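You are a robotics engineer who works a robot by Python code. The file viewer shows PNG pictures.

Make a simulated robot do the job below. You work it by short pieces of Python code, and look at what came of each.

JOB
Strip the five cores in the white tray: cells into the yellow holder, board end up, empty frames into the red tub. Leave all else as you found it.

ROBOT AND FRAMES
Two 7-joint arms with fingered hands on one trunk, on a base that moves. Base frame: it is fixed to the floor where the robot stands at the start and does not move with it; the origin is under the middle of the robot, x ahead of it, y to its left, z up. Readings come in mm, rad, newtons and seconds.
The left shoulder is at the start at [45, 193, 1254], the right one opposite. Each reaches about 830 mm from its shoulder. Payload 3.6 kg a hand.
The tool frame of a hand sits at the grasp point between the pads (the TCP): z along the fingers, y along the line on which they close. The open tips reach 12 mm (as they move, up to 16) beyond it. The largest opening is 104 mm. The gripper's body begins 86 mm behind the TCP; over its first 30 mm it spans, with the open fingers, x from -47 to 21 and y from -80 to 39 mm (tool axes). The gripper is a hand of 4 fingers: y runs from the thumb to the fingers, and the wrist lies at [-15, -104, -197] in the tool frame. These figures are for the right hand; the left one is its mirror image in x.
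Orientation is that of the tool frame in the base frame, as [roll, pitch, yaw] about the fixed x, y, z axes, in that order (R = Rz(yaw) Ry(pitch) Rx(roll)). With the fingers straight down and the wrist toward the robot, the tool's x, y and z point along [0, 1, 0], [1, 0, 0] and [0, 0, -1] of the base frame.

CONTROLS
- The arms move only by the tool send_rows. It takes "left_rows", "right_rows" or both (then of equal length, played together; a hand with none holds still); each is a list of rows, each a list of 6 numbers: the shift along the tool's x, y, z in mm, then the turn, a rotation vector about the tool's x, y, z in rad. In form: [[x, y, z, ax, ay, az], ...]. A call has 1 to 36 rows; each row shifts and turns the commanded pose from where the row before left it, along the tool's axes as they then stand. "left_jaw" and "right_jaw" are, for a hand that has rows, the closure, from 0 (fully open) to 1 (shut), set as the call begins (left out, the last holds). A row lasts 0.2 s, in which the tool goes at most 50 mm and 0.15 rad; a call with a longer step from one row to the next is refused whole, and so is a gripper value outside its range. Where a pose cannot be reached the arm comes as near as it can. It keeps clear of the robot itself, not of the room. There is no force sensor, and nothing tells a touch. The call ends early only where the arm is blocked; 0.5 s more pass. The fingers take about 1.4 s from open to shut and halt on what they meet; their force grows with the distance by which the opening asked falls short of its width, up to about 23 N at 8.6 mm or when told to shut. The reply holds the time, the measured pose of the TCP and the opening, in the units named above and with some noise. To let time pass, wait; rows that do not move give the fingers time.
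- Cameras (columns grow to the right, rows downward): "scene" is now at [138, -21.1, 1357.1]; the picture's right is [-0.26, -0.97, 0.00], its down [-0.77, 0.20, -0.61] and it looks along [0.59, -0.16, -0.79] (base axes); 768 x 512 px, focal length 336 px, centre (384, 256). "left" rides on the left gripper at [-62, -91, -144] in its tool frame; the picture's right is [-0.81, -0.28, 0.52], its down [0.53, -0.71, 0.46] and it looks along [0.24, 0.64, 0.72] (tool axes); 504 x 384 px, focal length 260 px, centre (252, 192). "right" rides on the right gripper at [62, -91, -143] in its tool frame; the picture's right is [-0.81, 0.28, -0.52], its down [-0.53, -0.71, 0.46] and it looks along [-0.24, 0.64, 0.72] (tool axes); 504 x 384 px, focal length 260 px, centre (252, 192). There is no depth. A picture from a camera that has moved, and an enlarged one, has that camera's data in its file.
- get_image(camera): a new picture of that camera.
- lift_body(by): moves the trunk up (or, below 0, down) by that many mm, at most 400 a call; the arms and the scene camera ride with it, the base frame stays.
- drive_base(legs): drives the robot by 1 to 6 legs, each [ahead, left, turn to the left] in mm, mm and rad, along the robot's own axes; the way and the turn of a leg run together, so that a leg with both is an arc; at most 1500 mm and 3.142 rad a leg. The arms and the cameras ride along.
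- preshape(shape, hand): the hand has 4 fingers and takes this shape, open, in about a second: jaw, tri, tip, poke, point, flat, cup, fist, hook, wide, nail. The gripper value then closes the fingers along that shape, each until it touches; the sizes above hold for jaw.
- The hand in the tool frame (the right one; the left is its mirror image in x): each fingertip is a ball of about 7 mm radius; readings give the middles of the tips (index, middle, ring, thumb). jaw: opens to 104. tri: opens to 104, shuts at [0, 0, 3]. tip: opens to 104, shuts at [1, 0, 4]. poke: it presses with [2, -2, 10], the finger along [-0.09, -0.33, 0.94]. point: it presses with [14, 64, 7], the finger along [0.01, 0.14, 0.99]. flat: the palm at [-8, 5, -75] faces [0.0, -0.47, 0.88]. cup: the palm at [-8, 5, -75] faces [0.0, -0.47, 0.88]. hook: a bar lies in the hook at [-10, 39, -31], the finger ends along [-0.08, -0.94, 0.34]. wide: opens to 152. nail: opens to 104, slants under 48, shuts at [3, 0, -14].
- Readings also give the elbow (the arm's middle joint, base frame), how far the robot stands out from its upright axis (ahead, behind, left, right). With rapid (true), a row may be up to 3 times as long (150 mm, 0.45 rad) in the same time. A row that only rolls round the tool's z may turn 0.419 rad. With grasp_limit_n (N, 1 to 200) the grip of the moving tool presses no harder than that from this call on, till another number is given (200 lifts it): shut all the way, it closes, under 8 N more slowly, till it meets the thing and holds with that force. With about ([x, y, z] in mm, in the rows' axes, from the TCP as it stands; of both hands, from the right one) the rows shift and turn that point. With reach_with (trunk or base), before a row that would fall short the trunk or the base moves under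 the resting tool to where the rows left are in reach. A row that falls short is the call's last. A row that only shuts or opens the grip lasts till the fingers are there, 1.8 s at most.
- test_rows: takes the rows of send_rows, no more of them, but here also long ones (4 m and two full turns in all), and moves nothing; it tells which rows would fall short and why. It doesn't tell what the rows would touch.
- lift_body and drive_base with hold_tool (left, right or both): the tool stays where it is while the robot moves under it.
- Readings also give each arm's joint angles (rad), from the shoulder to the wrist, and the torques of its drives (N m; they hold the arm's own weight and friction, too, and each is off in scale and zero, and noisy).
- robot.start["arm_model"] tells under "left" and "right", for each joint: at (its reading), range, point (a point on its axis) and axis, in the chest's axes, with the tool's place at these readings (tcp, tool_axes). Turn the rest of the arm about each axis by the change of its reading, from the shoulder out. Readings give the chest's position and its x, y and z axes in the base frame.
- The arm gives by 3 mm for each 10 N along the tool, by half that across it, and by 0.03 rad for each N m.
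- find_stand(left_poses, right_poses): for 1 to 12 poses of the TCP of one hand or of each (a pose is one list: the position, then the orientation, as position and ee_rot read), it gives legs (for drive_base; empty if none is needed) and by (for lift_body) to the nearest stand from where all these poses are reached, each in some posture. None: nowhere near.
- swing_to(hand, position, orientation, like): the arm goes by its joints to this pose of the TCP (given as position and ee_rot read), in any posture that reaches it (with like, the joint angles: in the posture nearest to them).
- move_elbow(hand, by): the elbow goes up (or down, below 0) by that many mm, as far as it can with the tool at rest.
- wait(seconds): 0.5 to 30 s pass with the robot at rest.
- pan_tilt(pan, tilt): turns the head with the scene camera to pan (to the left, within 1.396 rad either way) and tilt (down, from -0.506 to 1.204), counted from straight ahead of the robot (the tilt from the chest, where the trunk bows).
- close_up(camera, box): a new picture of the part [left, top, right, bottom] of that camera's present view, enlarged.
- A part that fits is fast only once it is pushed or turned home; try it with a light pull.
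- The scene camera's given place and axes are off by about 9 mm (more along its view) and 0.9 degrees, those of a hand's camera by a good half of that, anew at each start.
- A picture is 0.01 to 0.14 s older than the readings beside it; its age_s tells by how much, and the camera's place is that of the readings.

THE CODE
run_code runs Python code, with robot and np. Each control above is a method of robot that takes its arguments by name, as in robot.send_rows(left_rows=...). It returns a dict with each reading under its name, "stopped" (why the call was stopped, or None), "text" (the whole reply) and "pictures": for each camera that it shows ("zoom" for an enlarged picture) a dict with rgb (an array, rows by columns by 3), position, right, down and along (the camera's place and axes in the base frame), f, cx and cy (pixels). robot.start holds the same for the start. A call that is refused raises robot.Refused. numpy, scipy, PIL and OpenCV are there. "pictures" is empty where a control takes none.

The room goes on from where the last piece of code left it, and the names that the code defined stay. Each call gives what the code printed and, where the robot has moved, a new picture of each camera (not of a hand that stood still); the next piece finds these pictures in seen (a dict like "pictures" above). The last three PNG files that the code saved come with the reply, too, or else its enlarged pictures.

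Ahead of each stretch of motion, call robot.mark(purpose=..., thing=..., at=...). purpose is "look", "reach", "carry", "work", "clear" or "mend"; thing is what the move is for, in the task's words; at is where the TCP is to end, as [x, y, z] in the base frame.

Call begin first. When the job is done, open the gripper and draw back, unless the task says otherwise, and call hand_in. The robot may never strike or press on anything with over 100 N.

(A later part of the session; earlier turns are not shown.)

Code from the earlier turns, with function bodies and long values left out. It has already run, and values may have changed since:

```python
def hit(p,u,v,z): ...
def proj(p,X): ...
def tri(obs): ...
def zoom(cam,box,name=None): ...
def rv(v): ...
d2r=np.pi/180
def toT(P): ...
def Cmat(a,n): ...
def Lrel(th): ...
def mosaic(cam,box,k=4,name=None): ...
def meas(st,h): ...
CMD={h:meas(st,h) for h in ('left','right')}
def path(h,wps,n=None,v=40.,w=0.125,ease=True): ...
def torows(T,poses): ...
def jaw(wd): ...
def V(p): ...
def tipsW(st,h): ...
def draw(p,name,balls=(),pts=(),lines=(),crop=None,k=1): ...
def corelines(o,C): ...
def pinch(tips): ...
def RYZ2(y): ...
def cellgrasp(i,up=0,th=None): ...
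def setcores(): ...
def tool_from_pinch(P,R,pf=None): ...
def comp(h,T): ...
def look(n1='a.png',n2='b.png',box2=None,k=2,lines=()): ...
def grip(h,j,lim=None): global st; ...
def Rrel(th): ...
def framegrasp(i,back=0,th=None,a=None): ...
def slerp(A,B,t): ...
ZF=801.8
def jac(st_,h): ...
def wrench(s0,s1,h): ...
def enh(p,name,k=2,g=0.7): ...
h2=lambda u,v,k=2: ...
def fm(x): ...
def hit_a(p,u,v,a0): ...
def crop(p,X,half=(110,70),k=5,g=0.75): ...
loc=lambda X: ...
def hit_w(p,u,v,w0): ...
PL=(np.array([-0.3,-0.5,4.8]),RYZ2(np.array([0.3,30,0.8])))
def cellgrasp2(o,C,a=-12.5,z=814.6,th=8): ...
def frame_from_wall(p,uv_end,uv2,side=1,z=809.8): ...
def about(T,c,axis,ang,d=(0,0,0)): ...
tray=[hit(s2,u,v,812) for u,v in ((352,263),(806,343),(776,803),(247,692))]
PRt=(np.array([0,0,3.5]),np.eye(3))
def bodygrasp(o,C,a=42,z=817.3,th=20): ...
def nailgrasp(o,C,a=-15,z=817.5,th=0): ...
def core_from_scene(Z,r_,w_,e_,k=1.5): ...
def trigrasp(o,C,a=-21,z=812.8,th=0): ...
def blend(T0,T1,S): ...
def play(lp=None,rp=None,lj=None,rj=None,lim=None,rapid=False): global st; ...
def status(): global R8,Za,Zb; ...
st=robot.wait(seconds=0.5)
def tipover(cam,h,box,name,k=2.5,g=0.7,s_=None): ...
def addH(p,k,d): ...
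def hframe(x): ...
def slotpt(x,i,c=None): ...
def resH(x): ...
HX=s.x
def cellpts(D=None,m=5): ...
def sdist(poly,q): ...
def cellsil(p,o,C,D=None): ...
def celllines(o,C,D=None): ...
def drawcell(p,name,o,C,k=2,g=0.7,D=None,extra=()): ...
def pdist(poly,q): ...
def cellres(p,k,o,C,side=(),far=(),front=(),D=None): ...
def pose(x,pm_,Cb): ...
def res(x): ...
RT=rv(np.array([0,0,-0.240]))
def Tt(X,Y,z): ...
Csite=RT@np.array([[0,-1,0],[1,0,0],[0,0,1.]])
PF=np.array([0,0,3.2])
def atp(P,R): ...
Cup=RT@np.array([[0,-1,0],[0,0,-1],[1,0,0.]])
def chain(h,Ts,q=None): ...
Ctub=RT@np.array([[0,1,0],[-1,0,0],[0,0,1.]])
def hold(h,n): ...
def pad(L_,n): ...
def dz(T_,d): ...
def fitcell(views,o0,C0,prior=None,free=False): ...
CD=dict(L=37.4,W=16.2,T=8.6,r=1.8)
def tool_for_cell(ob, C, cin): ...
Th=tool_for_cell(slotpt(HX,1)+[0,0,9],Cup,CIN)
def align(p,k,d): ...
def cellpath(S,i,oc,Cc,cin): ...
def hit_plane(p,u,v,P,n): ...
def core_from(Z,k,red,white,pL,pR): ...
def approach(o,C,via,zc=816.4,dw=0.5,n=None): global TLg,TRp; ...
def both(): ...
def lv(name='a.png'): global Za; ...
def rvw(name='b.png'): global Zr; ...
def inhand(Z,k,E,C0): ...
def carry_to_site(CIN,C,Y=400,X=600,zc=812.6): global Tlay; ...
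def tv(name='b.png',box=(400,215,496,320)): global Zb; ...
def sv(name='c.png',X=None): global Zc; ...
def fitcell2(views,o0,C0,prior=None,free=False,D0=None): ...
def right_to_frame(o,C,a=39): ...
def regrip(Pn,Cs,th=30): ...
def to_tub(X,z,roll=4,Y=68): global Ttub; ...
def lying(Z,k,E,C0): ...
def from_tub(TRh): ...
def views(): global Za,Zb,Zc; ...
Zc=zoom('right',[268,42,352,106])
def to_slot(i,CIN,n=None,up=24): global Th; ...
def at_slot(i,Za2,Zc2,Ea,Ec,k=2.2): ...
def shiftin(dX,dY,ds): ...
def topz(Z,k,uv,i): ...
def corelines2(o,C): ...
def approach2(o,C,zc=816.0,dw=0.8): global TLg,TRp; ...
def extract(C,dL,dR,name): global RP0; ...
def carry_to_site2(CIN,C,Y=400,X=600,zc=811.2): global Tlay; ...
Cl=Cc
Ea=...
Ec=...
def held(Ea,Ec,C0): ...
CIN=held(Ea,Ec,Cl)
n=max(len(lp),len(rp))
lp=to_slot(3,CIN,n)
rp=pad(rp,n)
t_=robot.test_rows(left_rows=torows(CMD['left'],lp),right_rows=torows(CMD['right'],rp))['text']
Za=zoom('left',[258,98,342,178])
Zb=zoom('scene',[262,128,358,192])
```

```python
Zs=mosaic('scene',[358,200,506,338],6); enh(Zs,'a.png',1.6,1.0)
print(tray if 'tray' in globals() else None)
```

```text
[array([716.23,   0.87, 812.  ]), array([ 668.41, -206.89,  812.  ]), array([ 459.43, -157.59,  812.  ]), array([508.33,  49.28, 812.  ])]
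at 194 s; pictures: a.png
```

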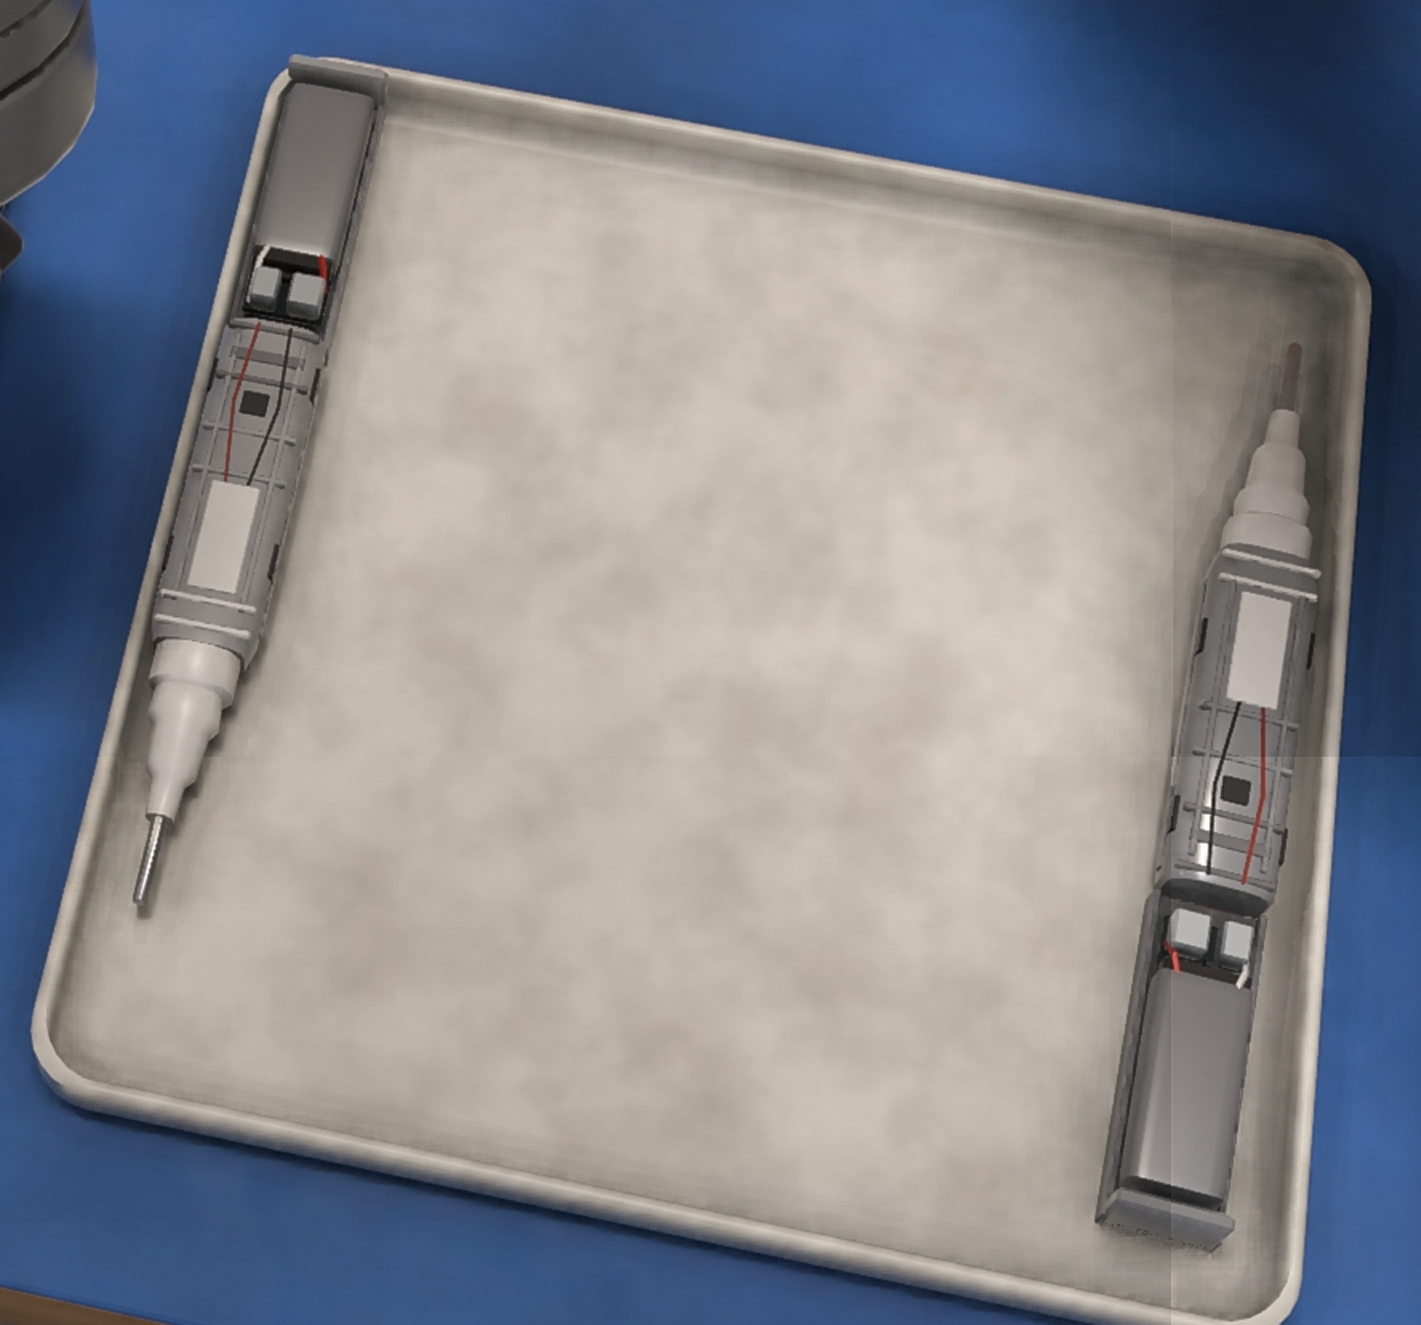

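```python
f_=lambda uv,z:hit(V(Zs),*h2(*uv,1.6),z)
o5,C5=core_from(Zs,1.6,(1191,927),(1238,937),(1115,1191),(1235,1218))
print('core5 marks',(C5.T@(f_((1259,650),818.5)-o5)).round(1),(C5.T@(f_((1236,791),818.5)-o5)).round(1))
A_=f_((224,538),819); B_=f_((254,404),820); M_=(f_((305,290),817)+f_((264,283),817))/2
C1=Cmat(np.r_[(A_-M_)[:2],0],[0,0,1]); o1=np.r_[M_[:2],ZF]
print(toT(A_).round(1),toT(B_).round(1),toT(M_).round(1),np.degrees(np.arctan2(C1[1,0],C1[0,0])),np.linalg.norm((A_-M_)[:2]))
for uv in [(268,120),(200,385),(140,620),(90,820),(48,985)]: print('left rim',toT(f_(uv,811)).round(1))
for uv in [(1362,330),(1335,700),(1312,1000),(1297,1250)]: print('right rim',toT(f_(uv,811)).round(1))
print(toT(o5))
Ce=Csite@rv(np.array([0,0,37*d2r]))
Th_=atp(Tt(757,382,880),Ce@Lrel(0))
chain('left',[Th_,dz(Th_,-68)])
Cr=C1@np.diag([-1,-1,1.])   # axes with a pointing away from the robot
T1h=atp(np.r_[(o1+C1@[30,0,0])[:2],850],Cr@Rrel(10)); chain('right',[T1h,dz(T1h,-30)])
```

```text
[ 530.5 -152.7  815.2] -17.2 len 50.0 plate 19.7
core5 marks [53.5  0.7 16.7] [25.4  0.9 16.7]
[586.  160.4 819. ] [613.5 160.9 820. ] [641.  161.1 817. ] 166.8990076623994 54.99662610823083
left rim [680.7 172.8 811. ]
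left rim [620.1 172.6 811. ]
left rim [570.4 172.4 811. ]
left rim [530.9 172.1 811. ]
left rim [500.  171.9 811. ]
right rim [680.4 -39.8 811. ]
right rim [602.1 -40.1 811. ]
right rim [544.7 -40.1 811. ]
right rim [500.7 -40.8 811. ]
[551.66 -21.68 801.8 ]
left [757. 383. 883.] err 0.0 margin 0.49 [ 0.73  0.09  0.05  1.63 -0.28 -1.48  0.53] elbow [393. 317. 979.]
left [757. 383. 815.] err 0.0 margin 0.64 [ 0.68  0.24 -0.13  1.47 -0.17 -1.31  0.77] elbow [378. 356. 978.]
right [612. 161. 853.] err 0.0 margin 0.71 [ 1.2   0.31 -1.2   1.42  1.42 -1.14 -0.67] elbow [ 482. -169. 1064.]
right [612. 161. 823.] err 0.0 margin 0.70 [ 1.18  0.29 -1.24  1.34  1.44 -1.08 -0.73] elbow [ 479. -163. 1058.]
at 194 s; pictures: none, as the robot has not moved
```

```python
from PIL import Image
print(RT.round(3)); print('Csite',(RT.T@Csite).round(2)); print('Cup',(RT.T@Cup).round(2)); print('Ctub',(RT.T@Ctub).round(2)); print(CD,PL,PRt,PF)
print(toT(o1),(RT.T@C1).round(2),toT(o5),(RT.T@C5).round(2))
P={c:robot.get_image(camera=c)['pictures'][c] for c in ['scene','left','right']}
for c in P: Image.fromarray(P[c]['rgb']).resize((P[c]['rgb'].shape[1]*2,P[c]['rgb'].shape[0]*2),Image.LANCZOS).save(c+'_.png')
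print(st['text'])
```

```text
[[ 0.97  0.24  0.  ]
 [-0.24  0.97 -0.  ]
 [-0.    0.    1.  ]]
Csite [[ 0. -1.  0.]
 [ 1. -0.  0.]
 [ 0.  0.  1.]]
Cup [[ 0. -1. -0.]
 [ 0. -0. -1.]
 [ 1.  0.  0.]]
Ctub [[-0.  1.  0.]
 [-1.  0.  0.]
 [ 0.  0.  1.]]
{'L': 37.4, 'W': 16.2, 'T': 8.6, 'r': 1.8} (array([-0.3, -0.5,  4.8]), array([[ 1.  ,  0.01, -0.  ],
       [-0.01,  1.  , -0.03],
       [ 0.  ,  0.03,  1.  ]])) (array([0. , 0. , 3.5]), array([[1., 0., 0.],
       [0., 1., 0.],
       [0., 0., 1.]])) [0.  0.  3.2]
[640.99 161.05 801.8 ] [[-1.    0.01  0.  ]
 [-0.01 -1.    0.  ]
 [ 0.    0.    1.  ]] [551.66 -21.68 801.8 ] [[ 1.    0.06  0.  ]
 [-0.06  1.    0.  ]
 [ 0.    0.    1.  ]]
clock: 194.5
left_position: [772.7, 208.9, 873.7]
left_ee_rot: [3.051, -1.097, 1.423]
left_gripper_width: 0.0
left_shape: tip
left_fingertips: [[-2.1, 6.2, 4.6], [9.6, -4.1, -46.8], [25.5, -7.2, -55.8], [1.0, -9.2, 2.4]]
left_joint angles: [0.874, 0.552, -1.07, 1.635, -0.466, -1.73, 0.496]
left_joint torques: [13.05, 3.19, 5.54, 4.05, -1.01, 0.03, -0.11]
left_elbow: [493.5, 318.8, 1021.9]
right_position: [858.7, -140.9, 848.5]
right_ee_rot: [3.073, -0.189, 1.348]
right_gripper_width: 13.9
right_shape: tip
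right_fingertips: [[1.6, 13.2, 4.2], [-8.1, -3.1, -58.1], [-25.8, -4.5, -65.1], [0.5, -16.5, 2.9]]
right_joint angles: [1.117, 0.037, -0.599, 0.925, 0.255, -0.883, 0.552]
right_joint torques: [13.64, -2.71, 2.95, 5.24, 0.05, 0.96, 0.02]
right_elbow: [446.1, -206.1, 1049.6]
left joints allow a turn about the tool's z of: [2.443, -1.571]
right joints allow a turn about the tool's z of: [0.873, -0.698]
trunk travel left (down, up): [-479.0, 57.0]
robot x, y, heading: [220.6, 45.5, -0.247]
stands out: [703.0, 260.0, 411.0, 261.0]
chest position: [242.2, 38.6, 1260.6]
chest axes: [[0.9166, -0.2315, -0.3261], [0.2448, 0.9696, 0.0], [0.3162, -0.0798, 0.9453]]
head pan, tilt: [0.222, 1.1]
at 194 s; pictures: scene_.png, left_.png, right_.png
```

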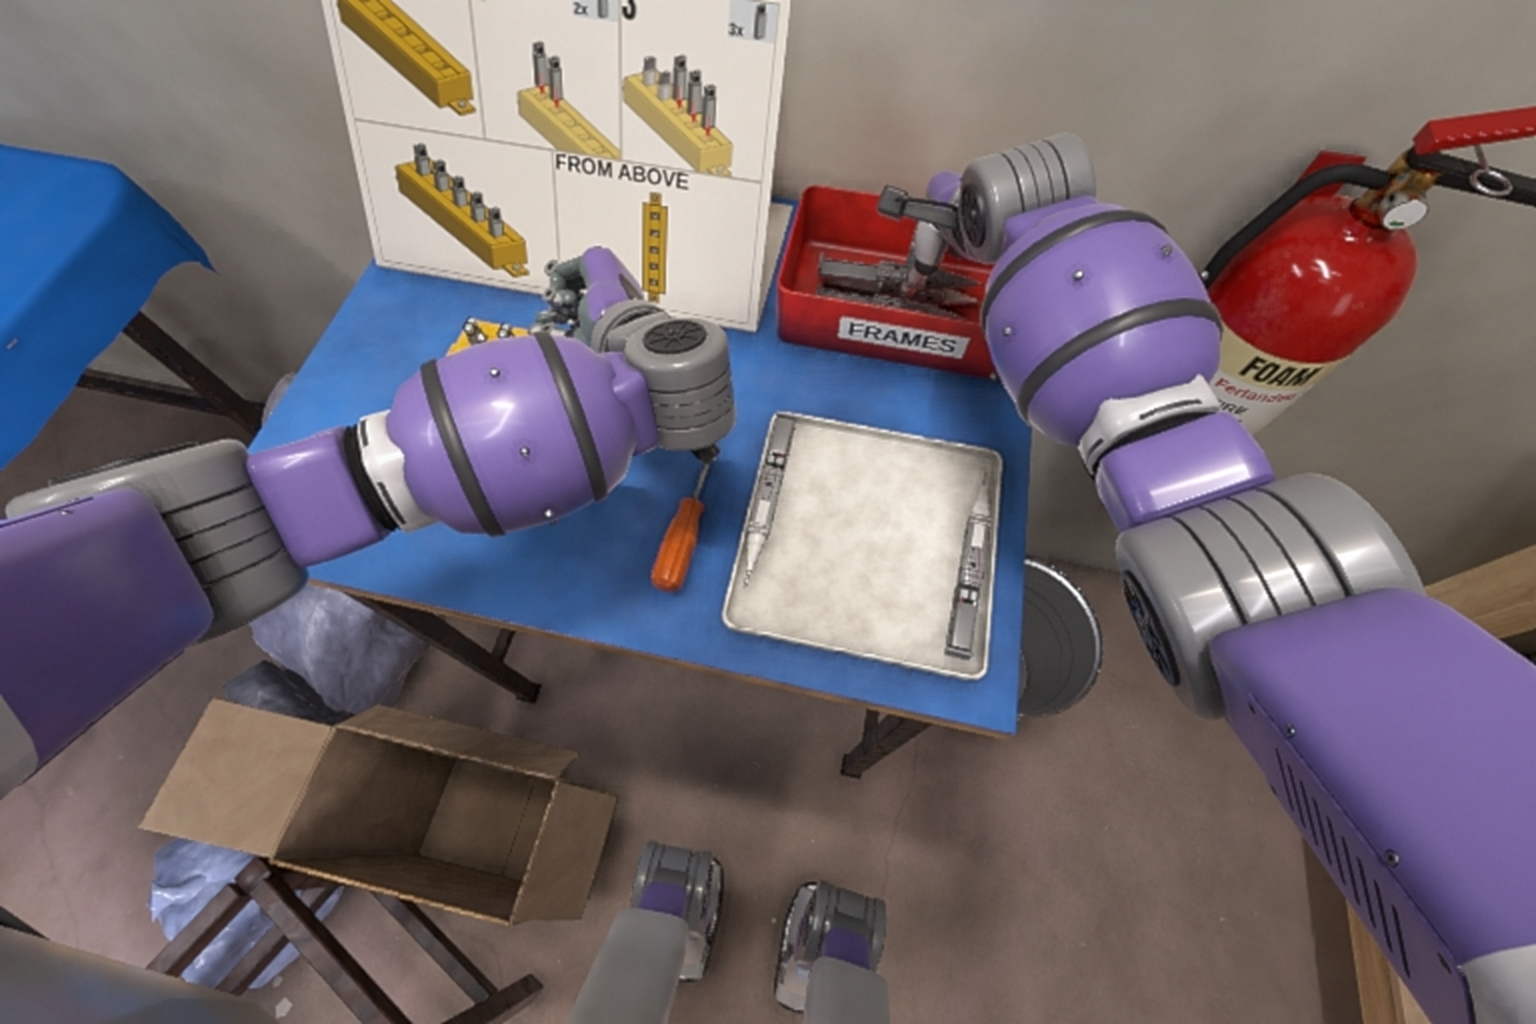

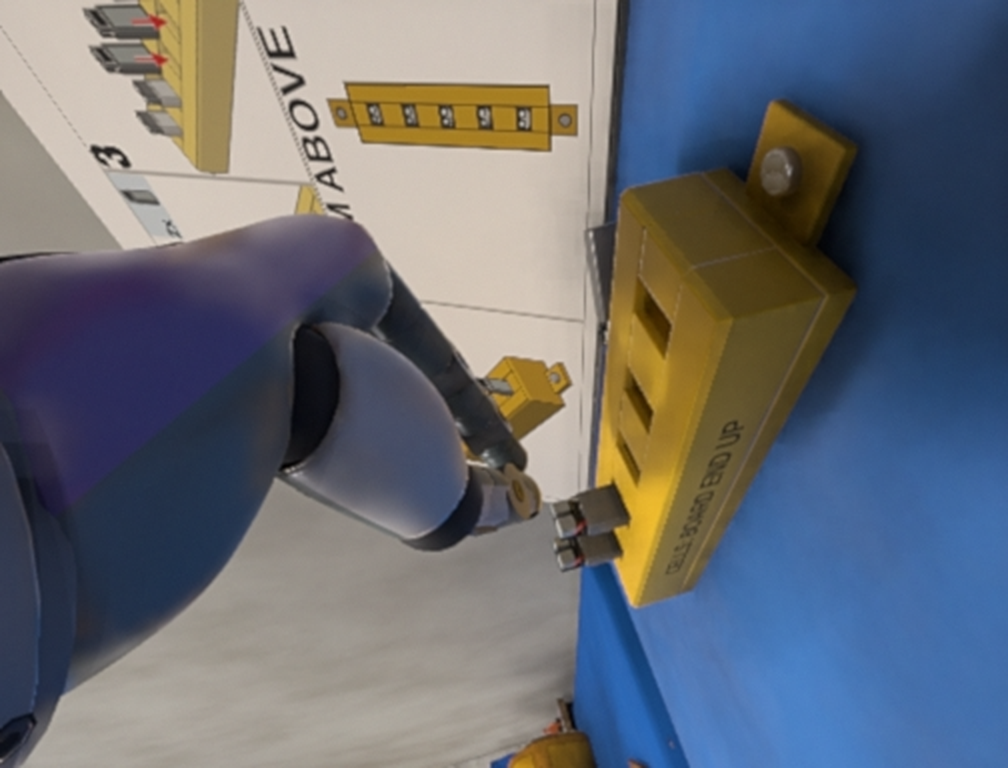

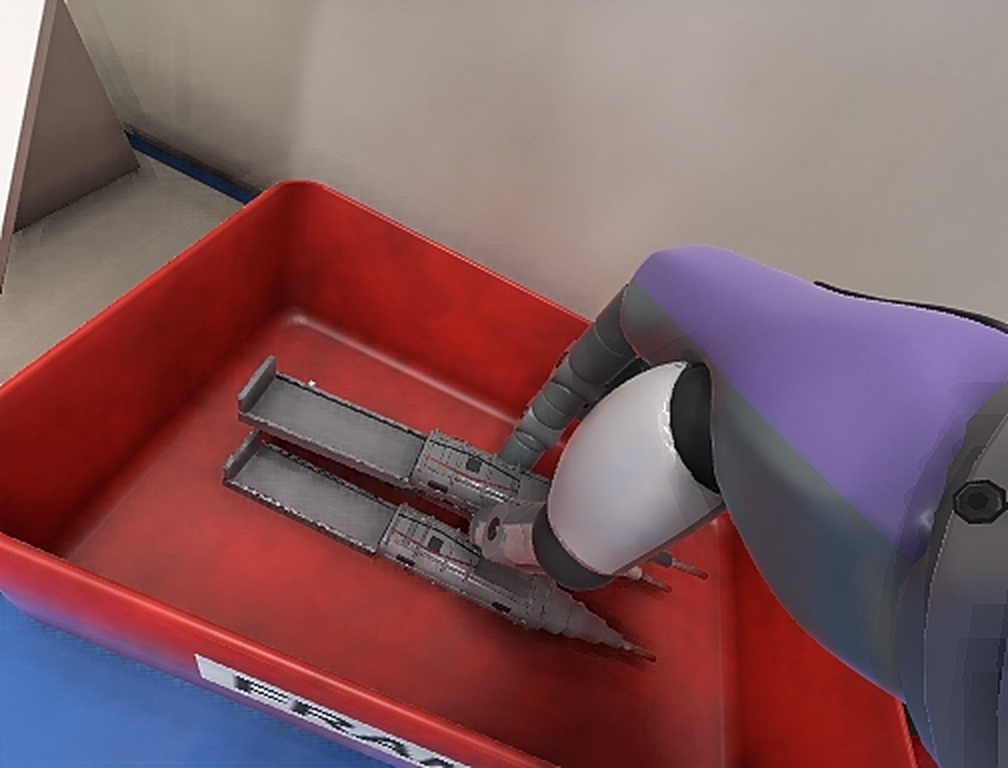

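```python
Ce=Csite@rv(np.array([0,0,37*d2r])); print((RT.T@Ce).round(2))
Cfront=Cmat([0,0,1],-RT[:,0]); print((RT.T@Cfront).round(2))
for th in (15,20,25):
    Tp=atp(Tt(762,385,808),Ce@Lrel(th)); Ti=atp(slotpt(HX,3)+[0,0,40],Cfront@Lrel(th))
    print(th); chain('left',[dz(Tp,65),Tp,dz(Tp,70),Ti,dz(Ti,-18)])
print([toT(slotpt(HX,i)).round(1) for i in range(1,6)])
for j in robot.start['arm_model']['left']['joints'] if 'joints' in robot.start['arm_model']['left'] else []: print(j['range'])
Cr=C1@np.diag([-1,-1,1.])
TR1=atp(np.r_[(o1+C1@[30,0,0])[:2],850],Cr@Rrel(10)); chain('right',[dz(CMD['right'],55),TR1,dz(TR1,-32)])
```

```text
[[-0.6 -0.8  0. ]
 [ 0.8 -0.6  0. ]
 [ 0.   0.   1. ]]
[[ 0.  0. -1.]
 [ 0.  1. -0.]
 [ 1.  0.  0.]]
15
left [761. 386. 876.] err 0.0 margin 0.69 [ 0.63  0.29  0.01  1.68  0.07 -1.32  0.75] elbow [362. 375. 976.]
left [761. 386. 811.] err 0.0 margin 0.80 [ 0.6   0.4  -0.17  1.51  0.11 -1.1   0.93] elbow [351. 405. 983.]
left [761. 386. 881.] err 0.0 margin 0.74 [ 0.7   0.62 -0.35  1.69  0.27 -1.27  1.12] elbow [ 365.  461. 1021.]
left [695. 397. 872.] err 0.0 margin 0.93 [ 0.14  0.62  0.08  1.59 -1.11  0.7   0.2 ] elbow [ 227.  470. 1000.]
left [695. 397. 854.] err 0.0 margin 0.99 [ 0.16  0.6   0.05  1.52 -1.06  0.71  0.11] elbow [231. 466. 997.]
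20
left [761. 387. 876.] err 0.0 margin 0.71 [ 0.59  0.31  0.04  1.69  0.15 -1.25  0.77] elbow [351. 382. 974.]
left [761. 387. 811.] err 0.0 margin 0.81 [ 0.56  0.41 -0.13  1.52  0.18 -1.02  0.93] elbow [340. 408. 980.]
left [761. 387. 881.] err 0.0 margin 0.81 [ 0.63  0.58 -0.24  1.7   0.29 -1.2   1.08] elbow [ 351.  453. 1010.]
left [695. 397. 873.] err 0.0 margin 0.89 [ 0.17  0.9  -0.2   1.62 -0.77  0.47  0.13] elbow [ 244.  528. 1053.]
left [695. 397. 855.] err 0.0 margin 0.95 [ 0.19  0.85 -0.21  1.56 -0.77  0.51  0.08] elbow [ 246.  518. 1042.]
25
left [761. 387. 876.] err 0.0 margin 0.72 [ 0.55  0.31  0.07  1.7   0.23 -1.18  0.77] elbow [340. 386. 972.]
left [761. 387. 811.] err 0.0 margin 0.81 [ 0.52  0.41 -0.08  1.52  0.25 -0.94  0.91] elbow [330. 408. 977.]
left [761. 387. 881.] err 0.0 margin 0.80 [ 0.57  0.55 -0.15  1.71  0.33 -1.12  1.04] elbow [ 338.  447. 1000.]
left [695. 397. 873.] err 0.0 margin 0.86 [ 0.32  1.11 -0.51  1.65 -0.4   0.35 -0.02] elbow [ 272.  561. 1102.]
left [695. 397. 855.] err 0.0 margin 0.92 [ 0.33  1.06 -0.52  1.59 -0.41  0.38 -0.05] elbow [ 273.  553. 1089.]
[array([697.7, 464.2, 831.6]), array([697.9, 430.5, 831.6]), array([698. , 396.8, 831.6]), array([698.2, 363.1, 831.6]), array([698.3, 329.4, 831.6])]
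right [866.  68. 903.] err 0.0 margin 0.64 [ 1.33  0.24 -1.05  1.09  0.54 -0.94  0.86] elbow [ 510. -149. 1098.]
right [612. 161. 853.] err 0.0 margin 0.73 [ 1.24  0.33 -1.27  1.42  1.47 -1.1  -0.66] elbow [ 488. -173. 1073.]
right [612. 161. 821.] err 0.0 margin 0.70 [ 1.18  0.29 -1.25  1.34  1.44 -1.07 -0.74] elbow [ 479. -163. 1058.]
at 194 s; pictures: none, as the robot has not moved
```

```python
TR1=atp(np.r_[(o1+C1@[30,0,0])[:2],852],Cr@Rrel(10))
rp=from_tub(TR1)
TLh=atp(Tt(760,386,862),Ce@Lrel(20)); L0_=CMD['left']
lp,_=path('left',[(L0_[0]+Tt(18,-4,12),slerp(L0_[1],TLh[1],0.3)),(TLh[0]+Tt(-8,0,16),slerp(L0_[1],TLh[1],0.85)),TLh],v=40,w=0.125)
n=max(len(lp),len(rp)); print(len(lp),len(rp))
print(robot.test_rows(left_rows=torows(CMD['left'],pad(lp,n)),right_rows=torows(CMD['right'],pad(rp,n)))['text'][:300])
robot.mark(purpose='mend',thing='the cell that fell behind the holder',at=[float(x) for x in TLh[0]])
play(pad(lp,n),pad(rp,n),lj=jaw(26),rj=jaw(30))
Za=zoom('left',[190,170,370,306]); Za['cam']='left'; enh(Za,'a.png',2,0.7)
rvw('b.png')
```

```text
14 17
every row is in reach
left fingertips at the last pose, as now bent (base frame): [[836.0, 193.0, 861.0], [817.0, 215.0, 906.0], [807.0, 230.0, 909.0], [823.0, 190.0, 862.0]]
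right fingertips at the last pose, as now bent (base frame): [[634.0, 23.0, 851.0], [650.0, 3.0, 912.0], [667.0, -2.0, 916.0]
t 198.4 stopped None
left [830.9 194.  863.8] err [ 1.36 -1.29 -1.21] [ 0.16 -0.37 -0.17] w 25.1 q [ 0.61  0.59 -0.26  1.68  0.28 -1.15  1.1 ] tq [11.69  8.71  5.29  5.88 -0.29  0.55 -0.21]
right [634.2  10.4 854.7] err [ 1.97  0.31 -0.45] [0.09 0.01 0.39] w 27.3 q [ 1.03  0.22 -0.92  1.43  1.23 -1.34 -0.72] tq [11.   -2.19  5.78  3.99  0.66  0.42 -0.03]
at 198 s; pictures: scene, right, left, a.png, b.png
```

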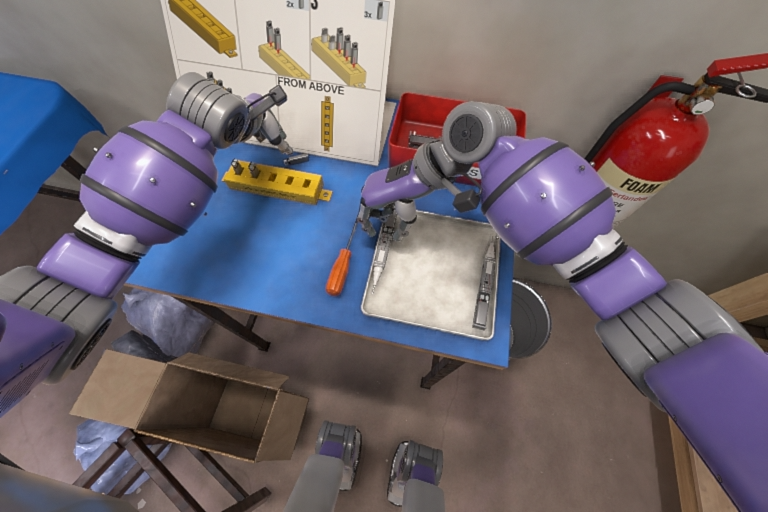

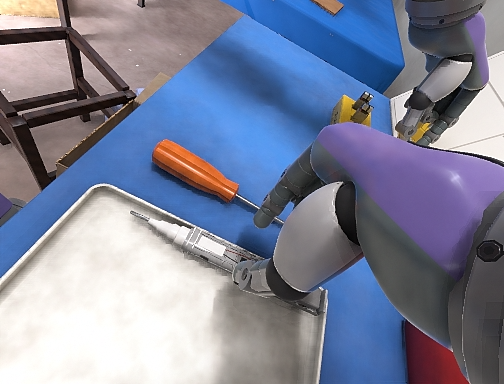

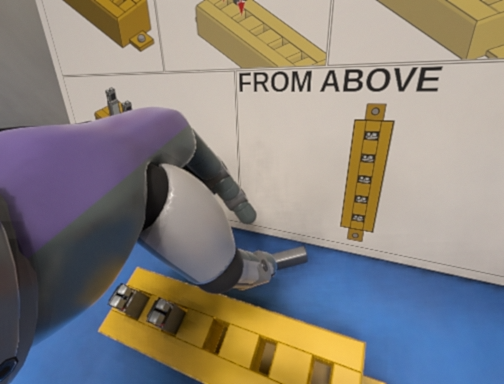

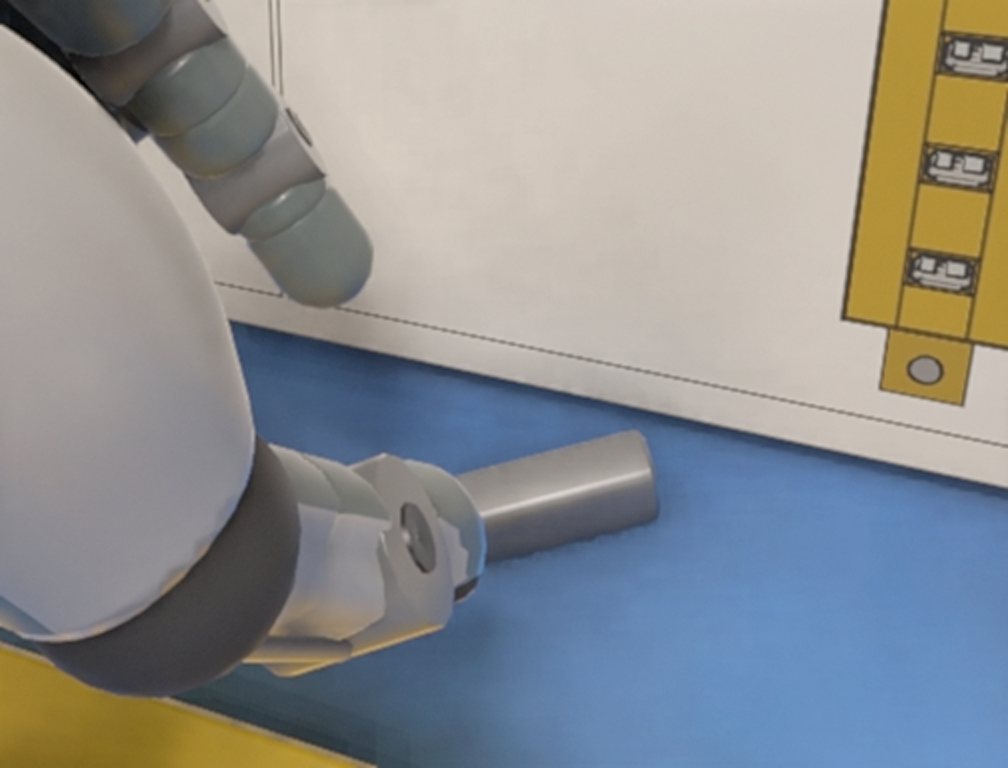

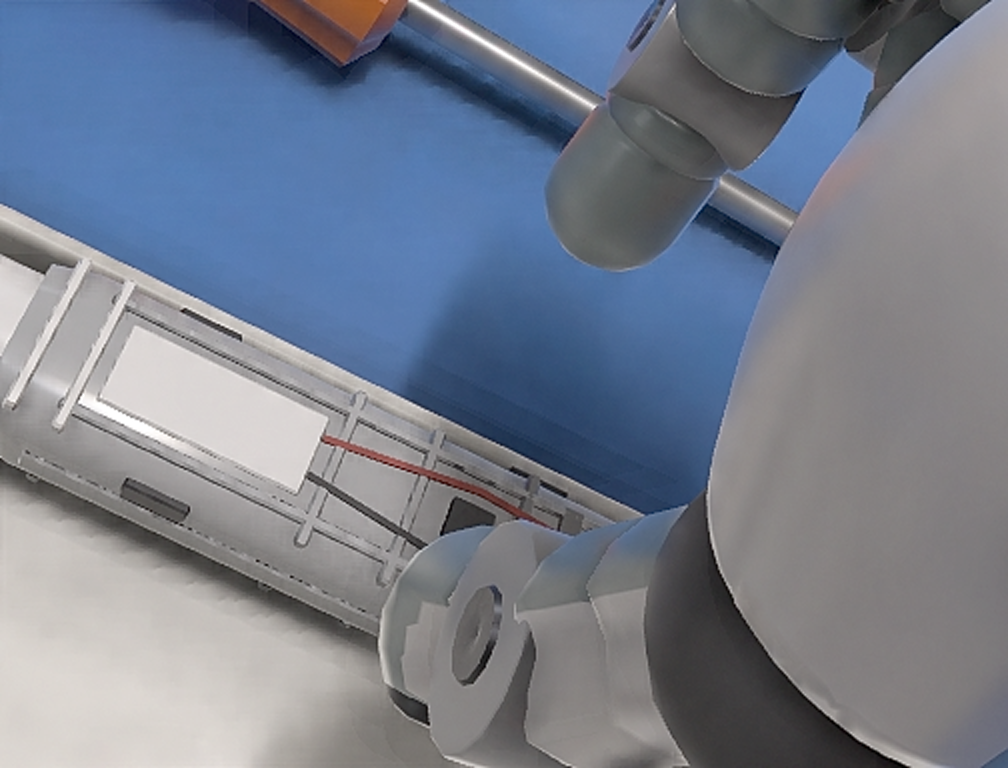

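```python
Zb=zoom('scene',[250,126,346,190]); Zb['cam']='scene'; enh(Zb,'b.png',1.5,0.7)
Zt=zoom('scene',[380,85,540,192]); enh(Zt,'c.png',1.2,0.7)
```

```text
at 198 s; pictures: b.png, c.png
```

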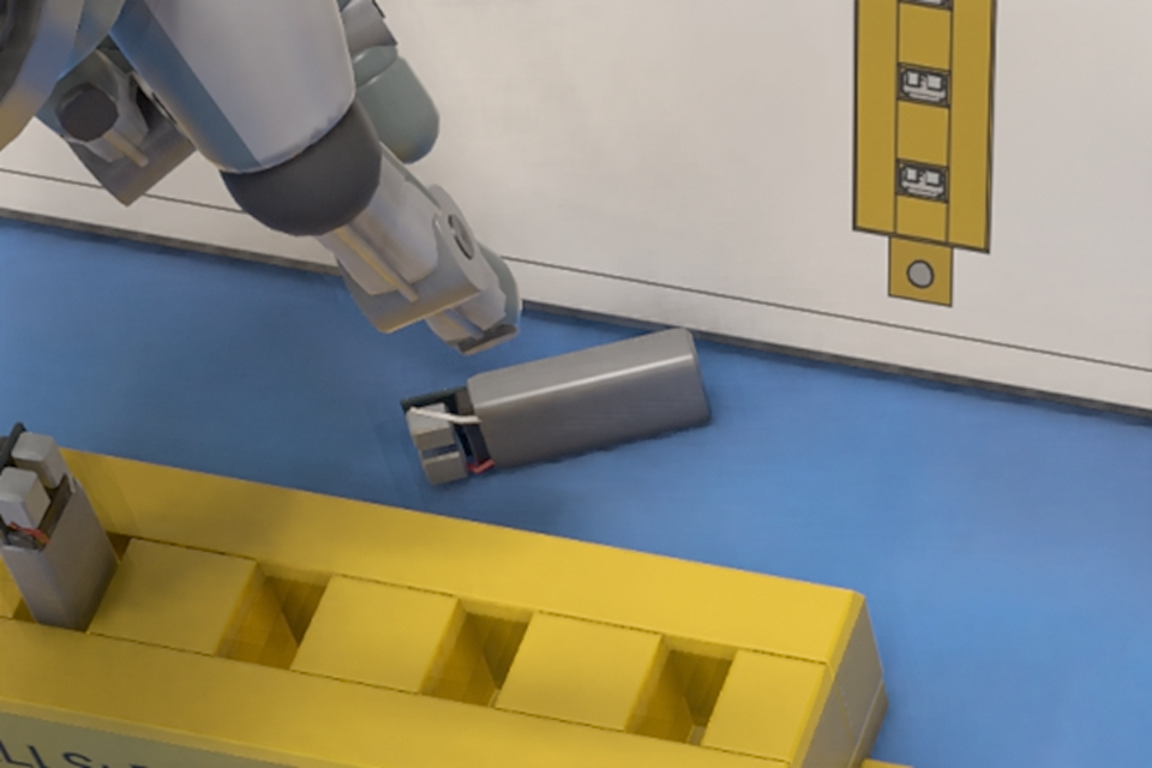

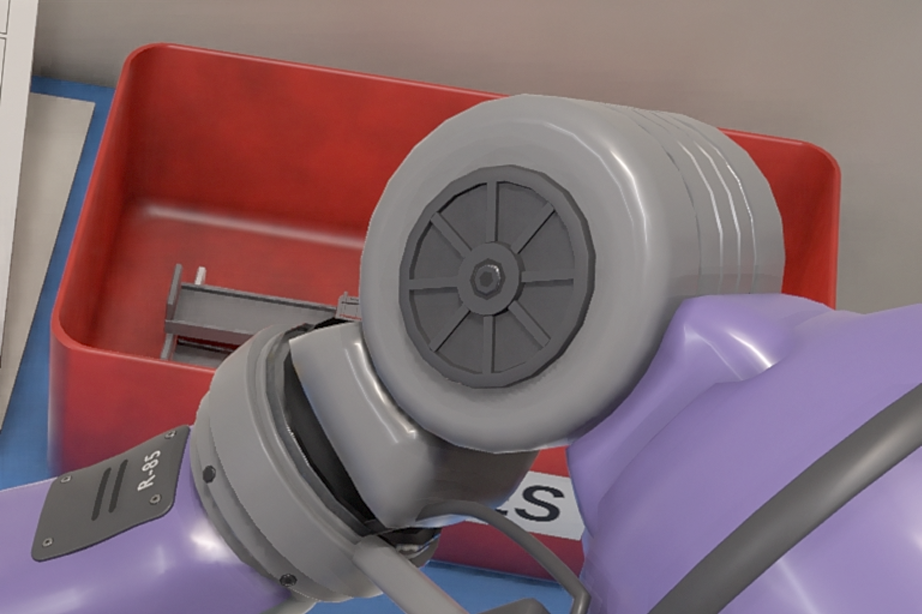

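```python
Cc0=np.stack([Ce[:,0],-Ce[:,2],Ce[:,1]],1)
Eb=dict(side=[(480,373),(570,352),(675,328),(500,470),(600,447),(700,424)],far=[(696,345),(707,400)],front=[(470,388),(488,455)])
Ea=dict(side=[(470,473),(550,452),(632,431),(495,561),(570,543),(645,523)],far=[(649,455),(657,495)])
oc,Cc,D=fitcell2([(Za,2,Ea,.2,.4),(Zb,1.5,Eb,.25,2.5)],Tt(755,395,807.8),Cc0,prior=lambda o,C:np.r_[(o[2]-807.8)/.3,C[2,0]/.005,C[2,2]/.01])
print(toT(oc),(RT.T@Cc).round(3))
drawcell(Za,'a.png',oc,Cc); drawcell(Zb,'b.png',oc,Cc,k=1.5)
print('tips in cell',((tipsW(st,'left')[[0,3]]-oc)@Cc).round(1))
```

```text
shift [-0.9 -0.1 -3.4] rot [-0.1  6.8 -0.1] dims [np.float64(37.4), np.float64(16.2), np.float64(8.6)] offs [-0.  -0.1  0.4  0.2] rms 0.82
[757.85 397.02 807.87] [[-0.5   0.   -0.86]
 [ 0.86  0.   -0.5 ]
 [ 0.   -1.   -0.  ]]
tips in cell [[ -9.  -51.8 -17.7]
 [-12.9 -53.3  22.6]]
at 198 s; pictures: a.png, b.png
```

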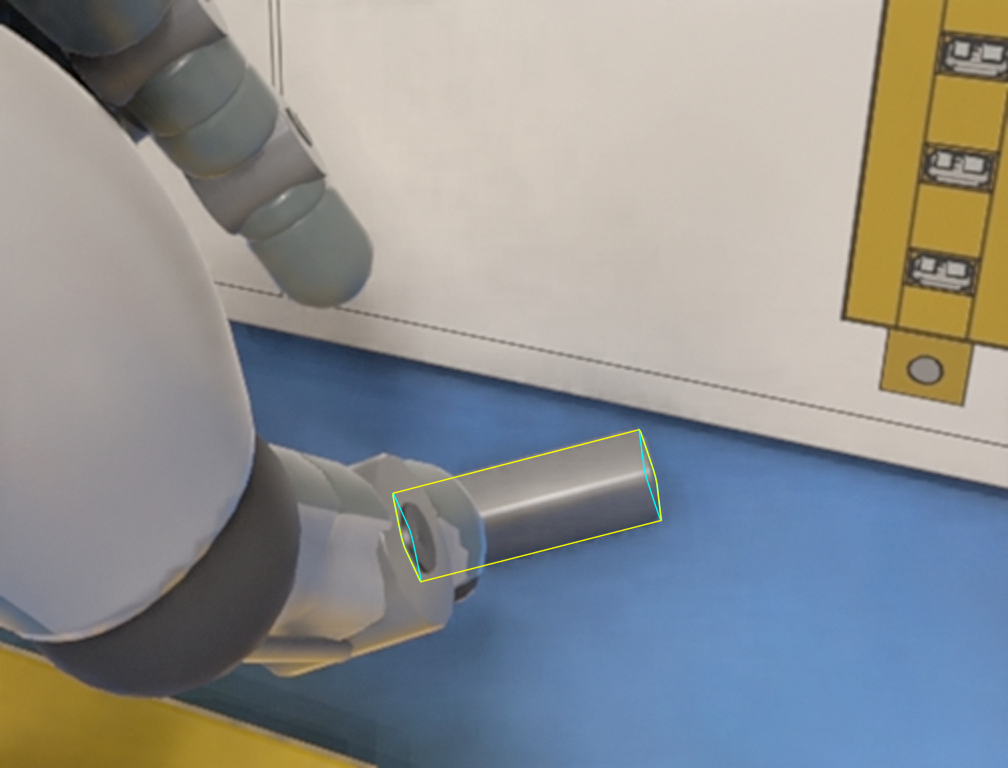

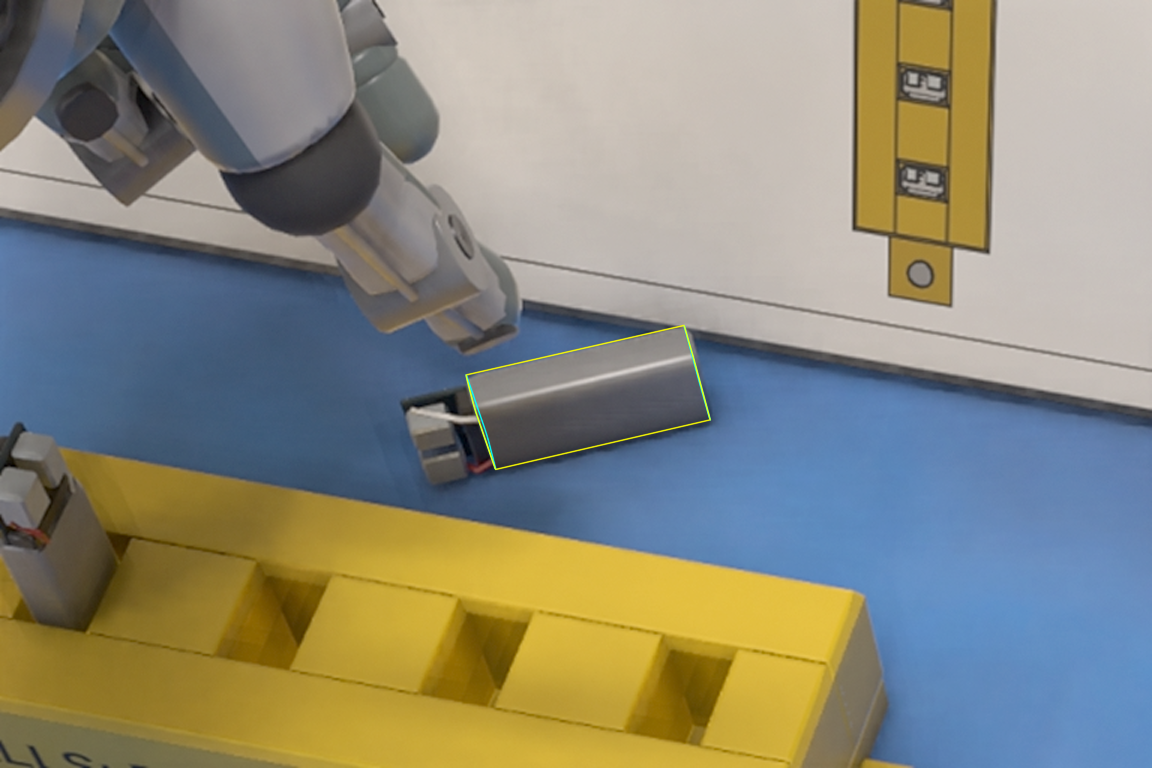

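```python
oe,Ce_c=oc,Cc
print('card foot',toT(hit(V(Zb),*h2(700,338,1.5),799.7)).round(1),toT(hit(V(Zb),*h2(300,268,1.5),799.7)).round(1))
Zr=zoom('right',[110,170,340,345]); Zr['cam']='right'
Ls=corelines2(o1,C1)+[(Tt(500,172.4,811),Tt(700,172.4,811))]
draw(Zr,'a.png',lines=Ls,balls=[(t,7) for t in tipsW(st,'right')[[0,3]]],k=2.4)
Zs=zoom('scene',[345,200,455,310]); Zs['cam']='scene'; draw(Zs,'b.png',lines=Ls,k=1.8)
print(Zs['rgb'].shape,Zr['rgb'].shape)
```

```text
card foot [794.6 364.4 799.7] [794.3 438.2 799.7]
(512, 768, 3) (384, 504, 3)
at 198 s; pictures: a.png, b.png
```

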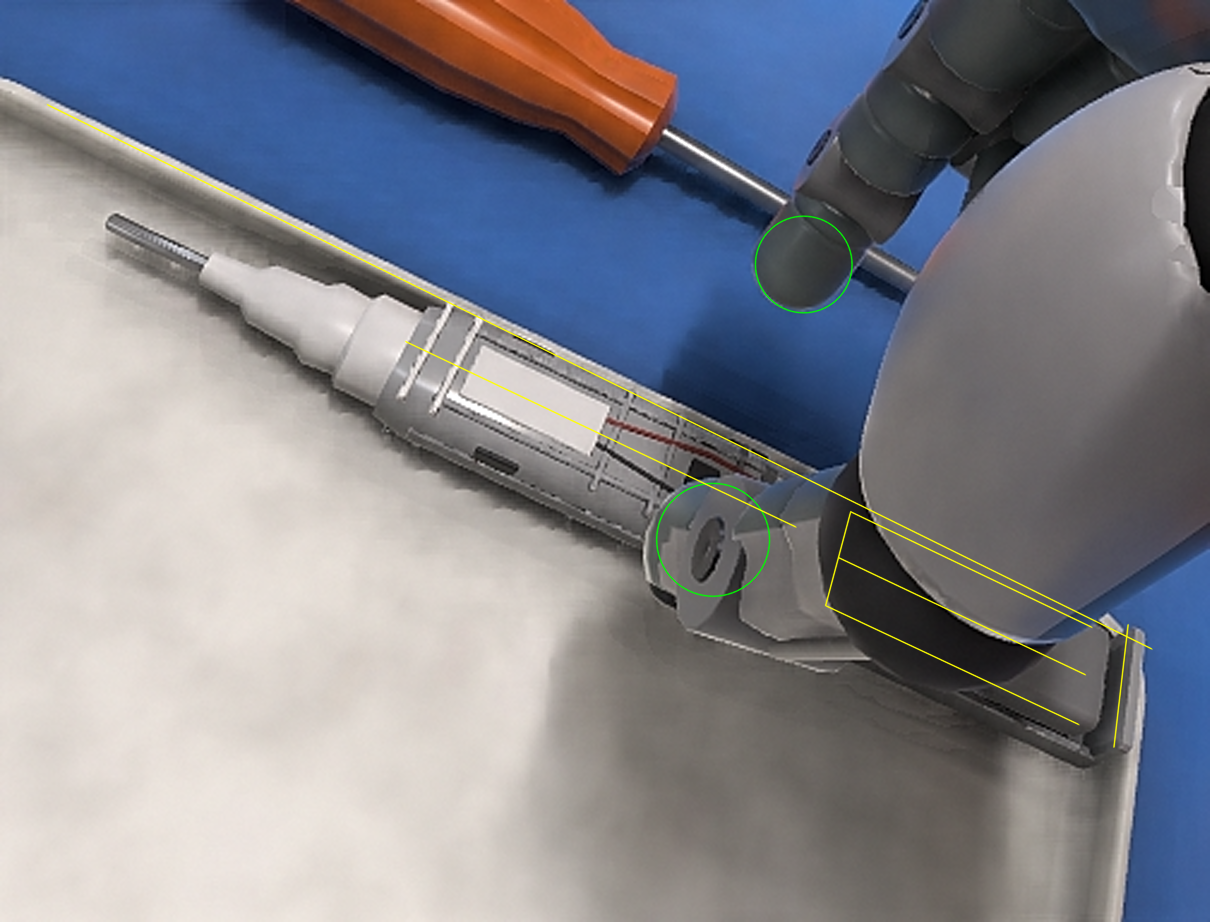

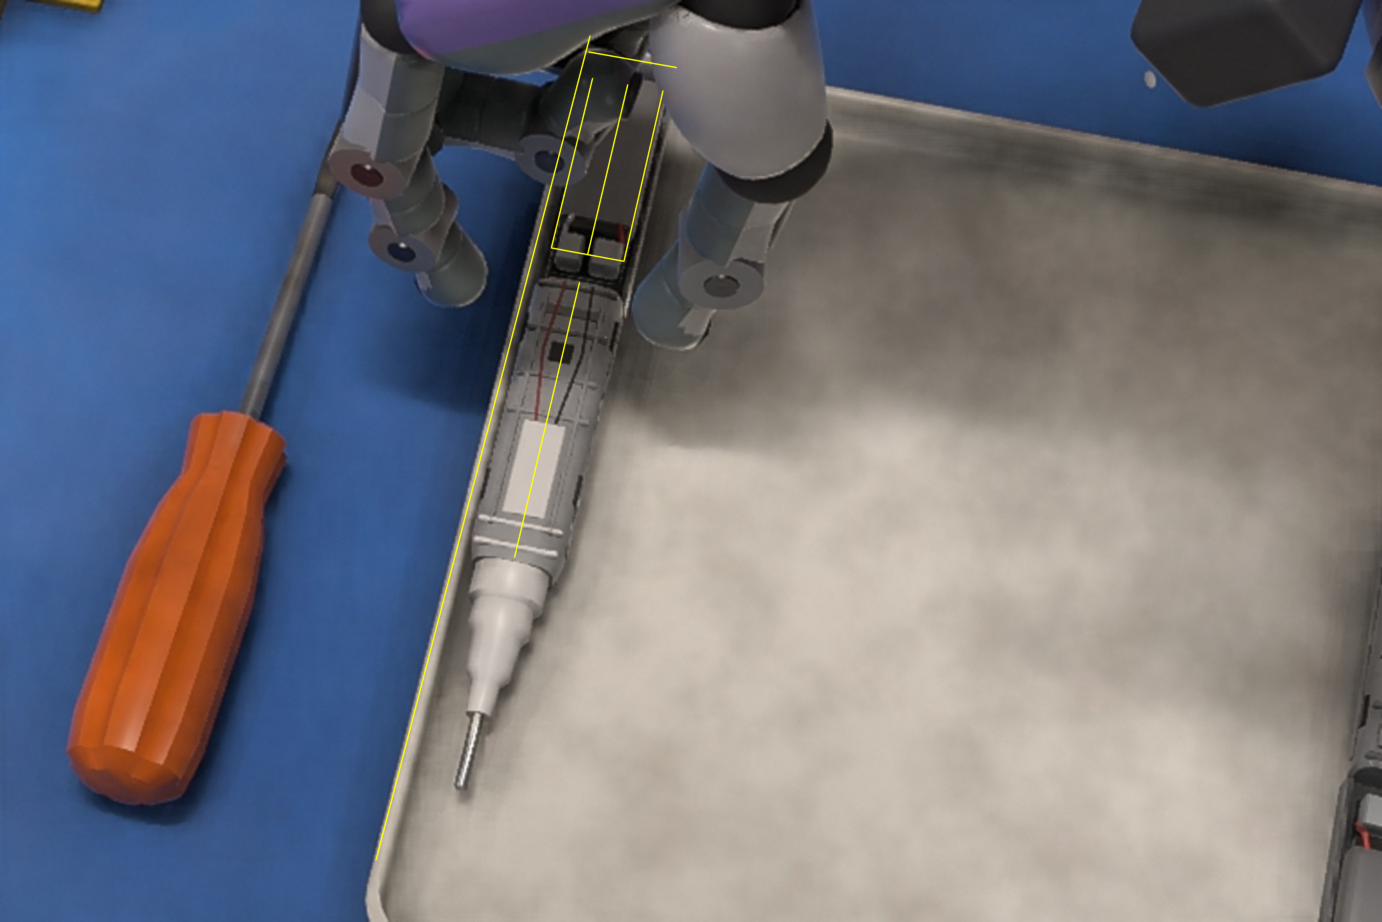

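```python
Pl=seen['left']; Pl['cam']='left'; Ps=seen['scene']; Ps['cam']='scene'
Zl2=zoom('left',[230,55,450,125]); Zl2['cam']='left'; enh(Zl2,'a.png',2,0.8)
Zs2=zoom('scene',[280,70,376,134]); Zs2['cam']='scene'; enh(Zs2,'b.png',1.5,0.8)
X,e=tri([(V(Za),*h2(925,370,2)),(V(Zb),*h2(920,274,1.5))]); print(toT(X).round(1),e)
X,e=tri([(V(Pl),376,111),(V(Ps),329.5,99.5)]); print(toT(X).round(1),e)
```

```text
[801.1 323.6 817.9] [0.1, 0.1]
[855.9 323.2 893.7] [0.7, 0.7]
at 198 s; pictures: a.png, b.png
```

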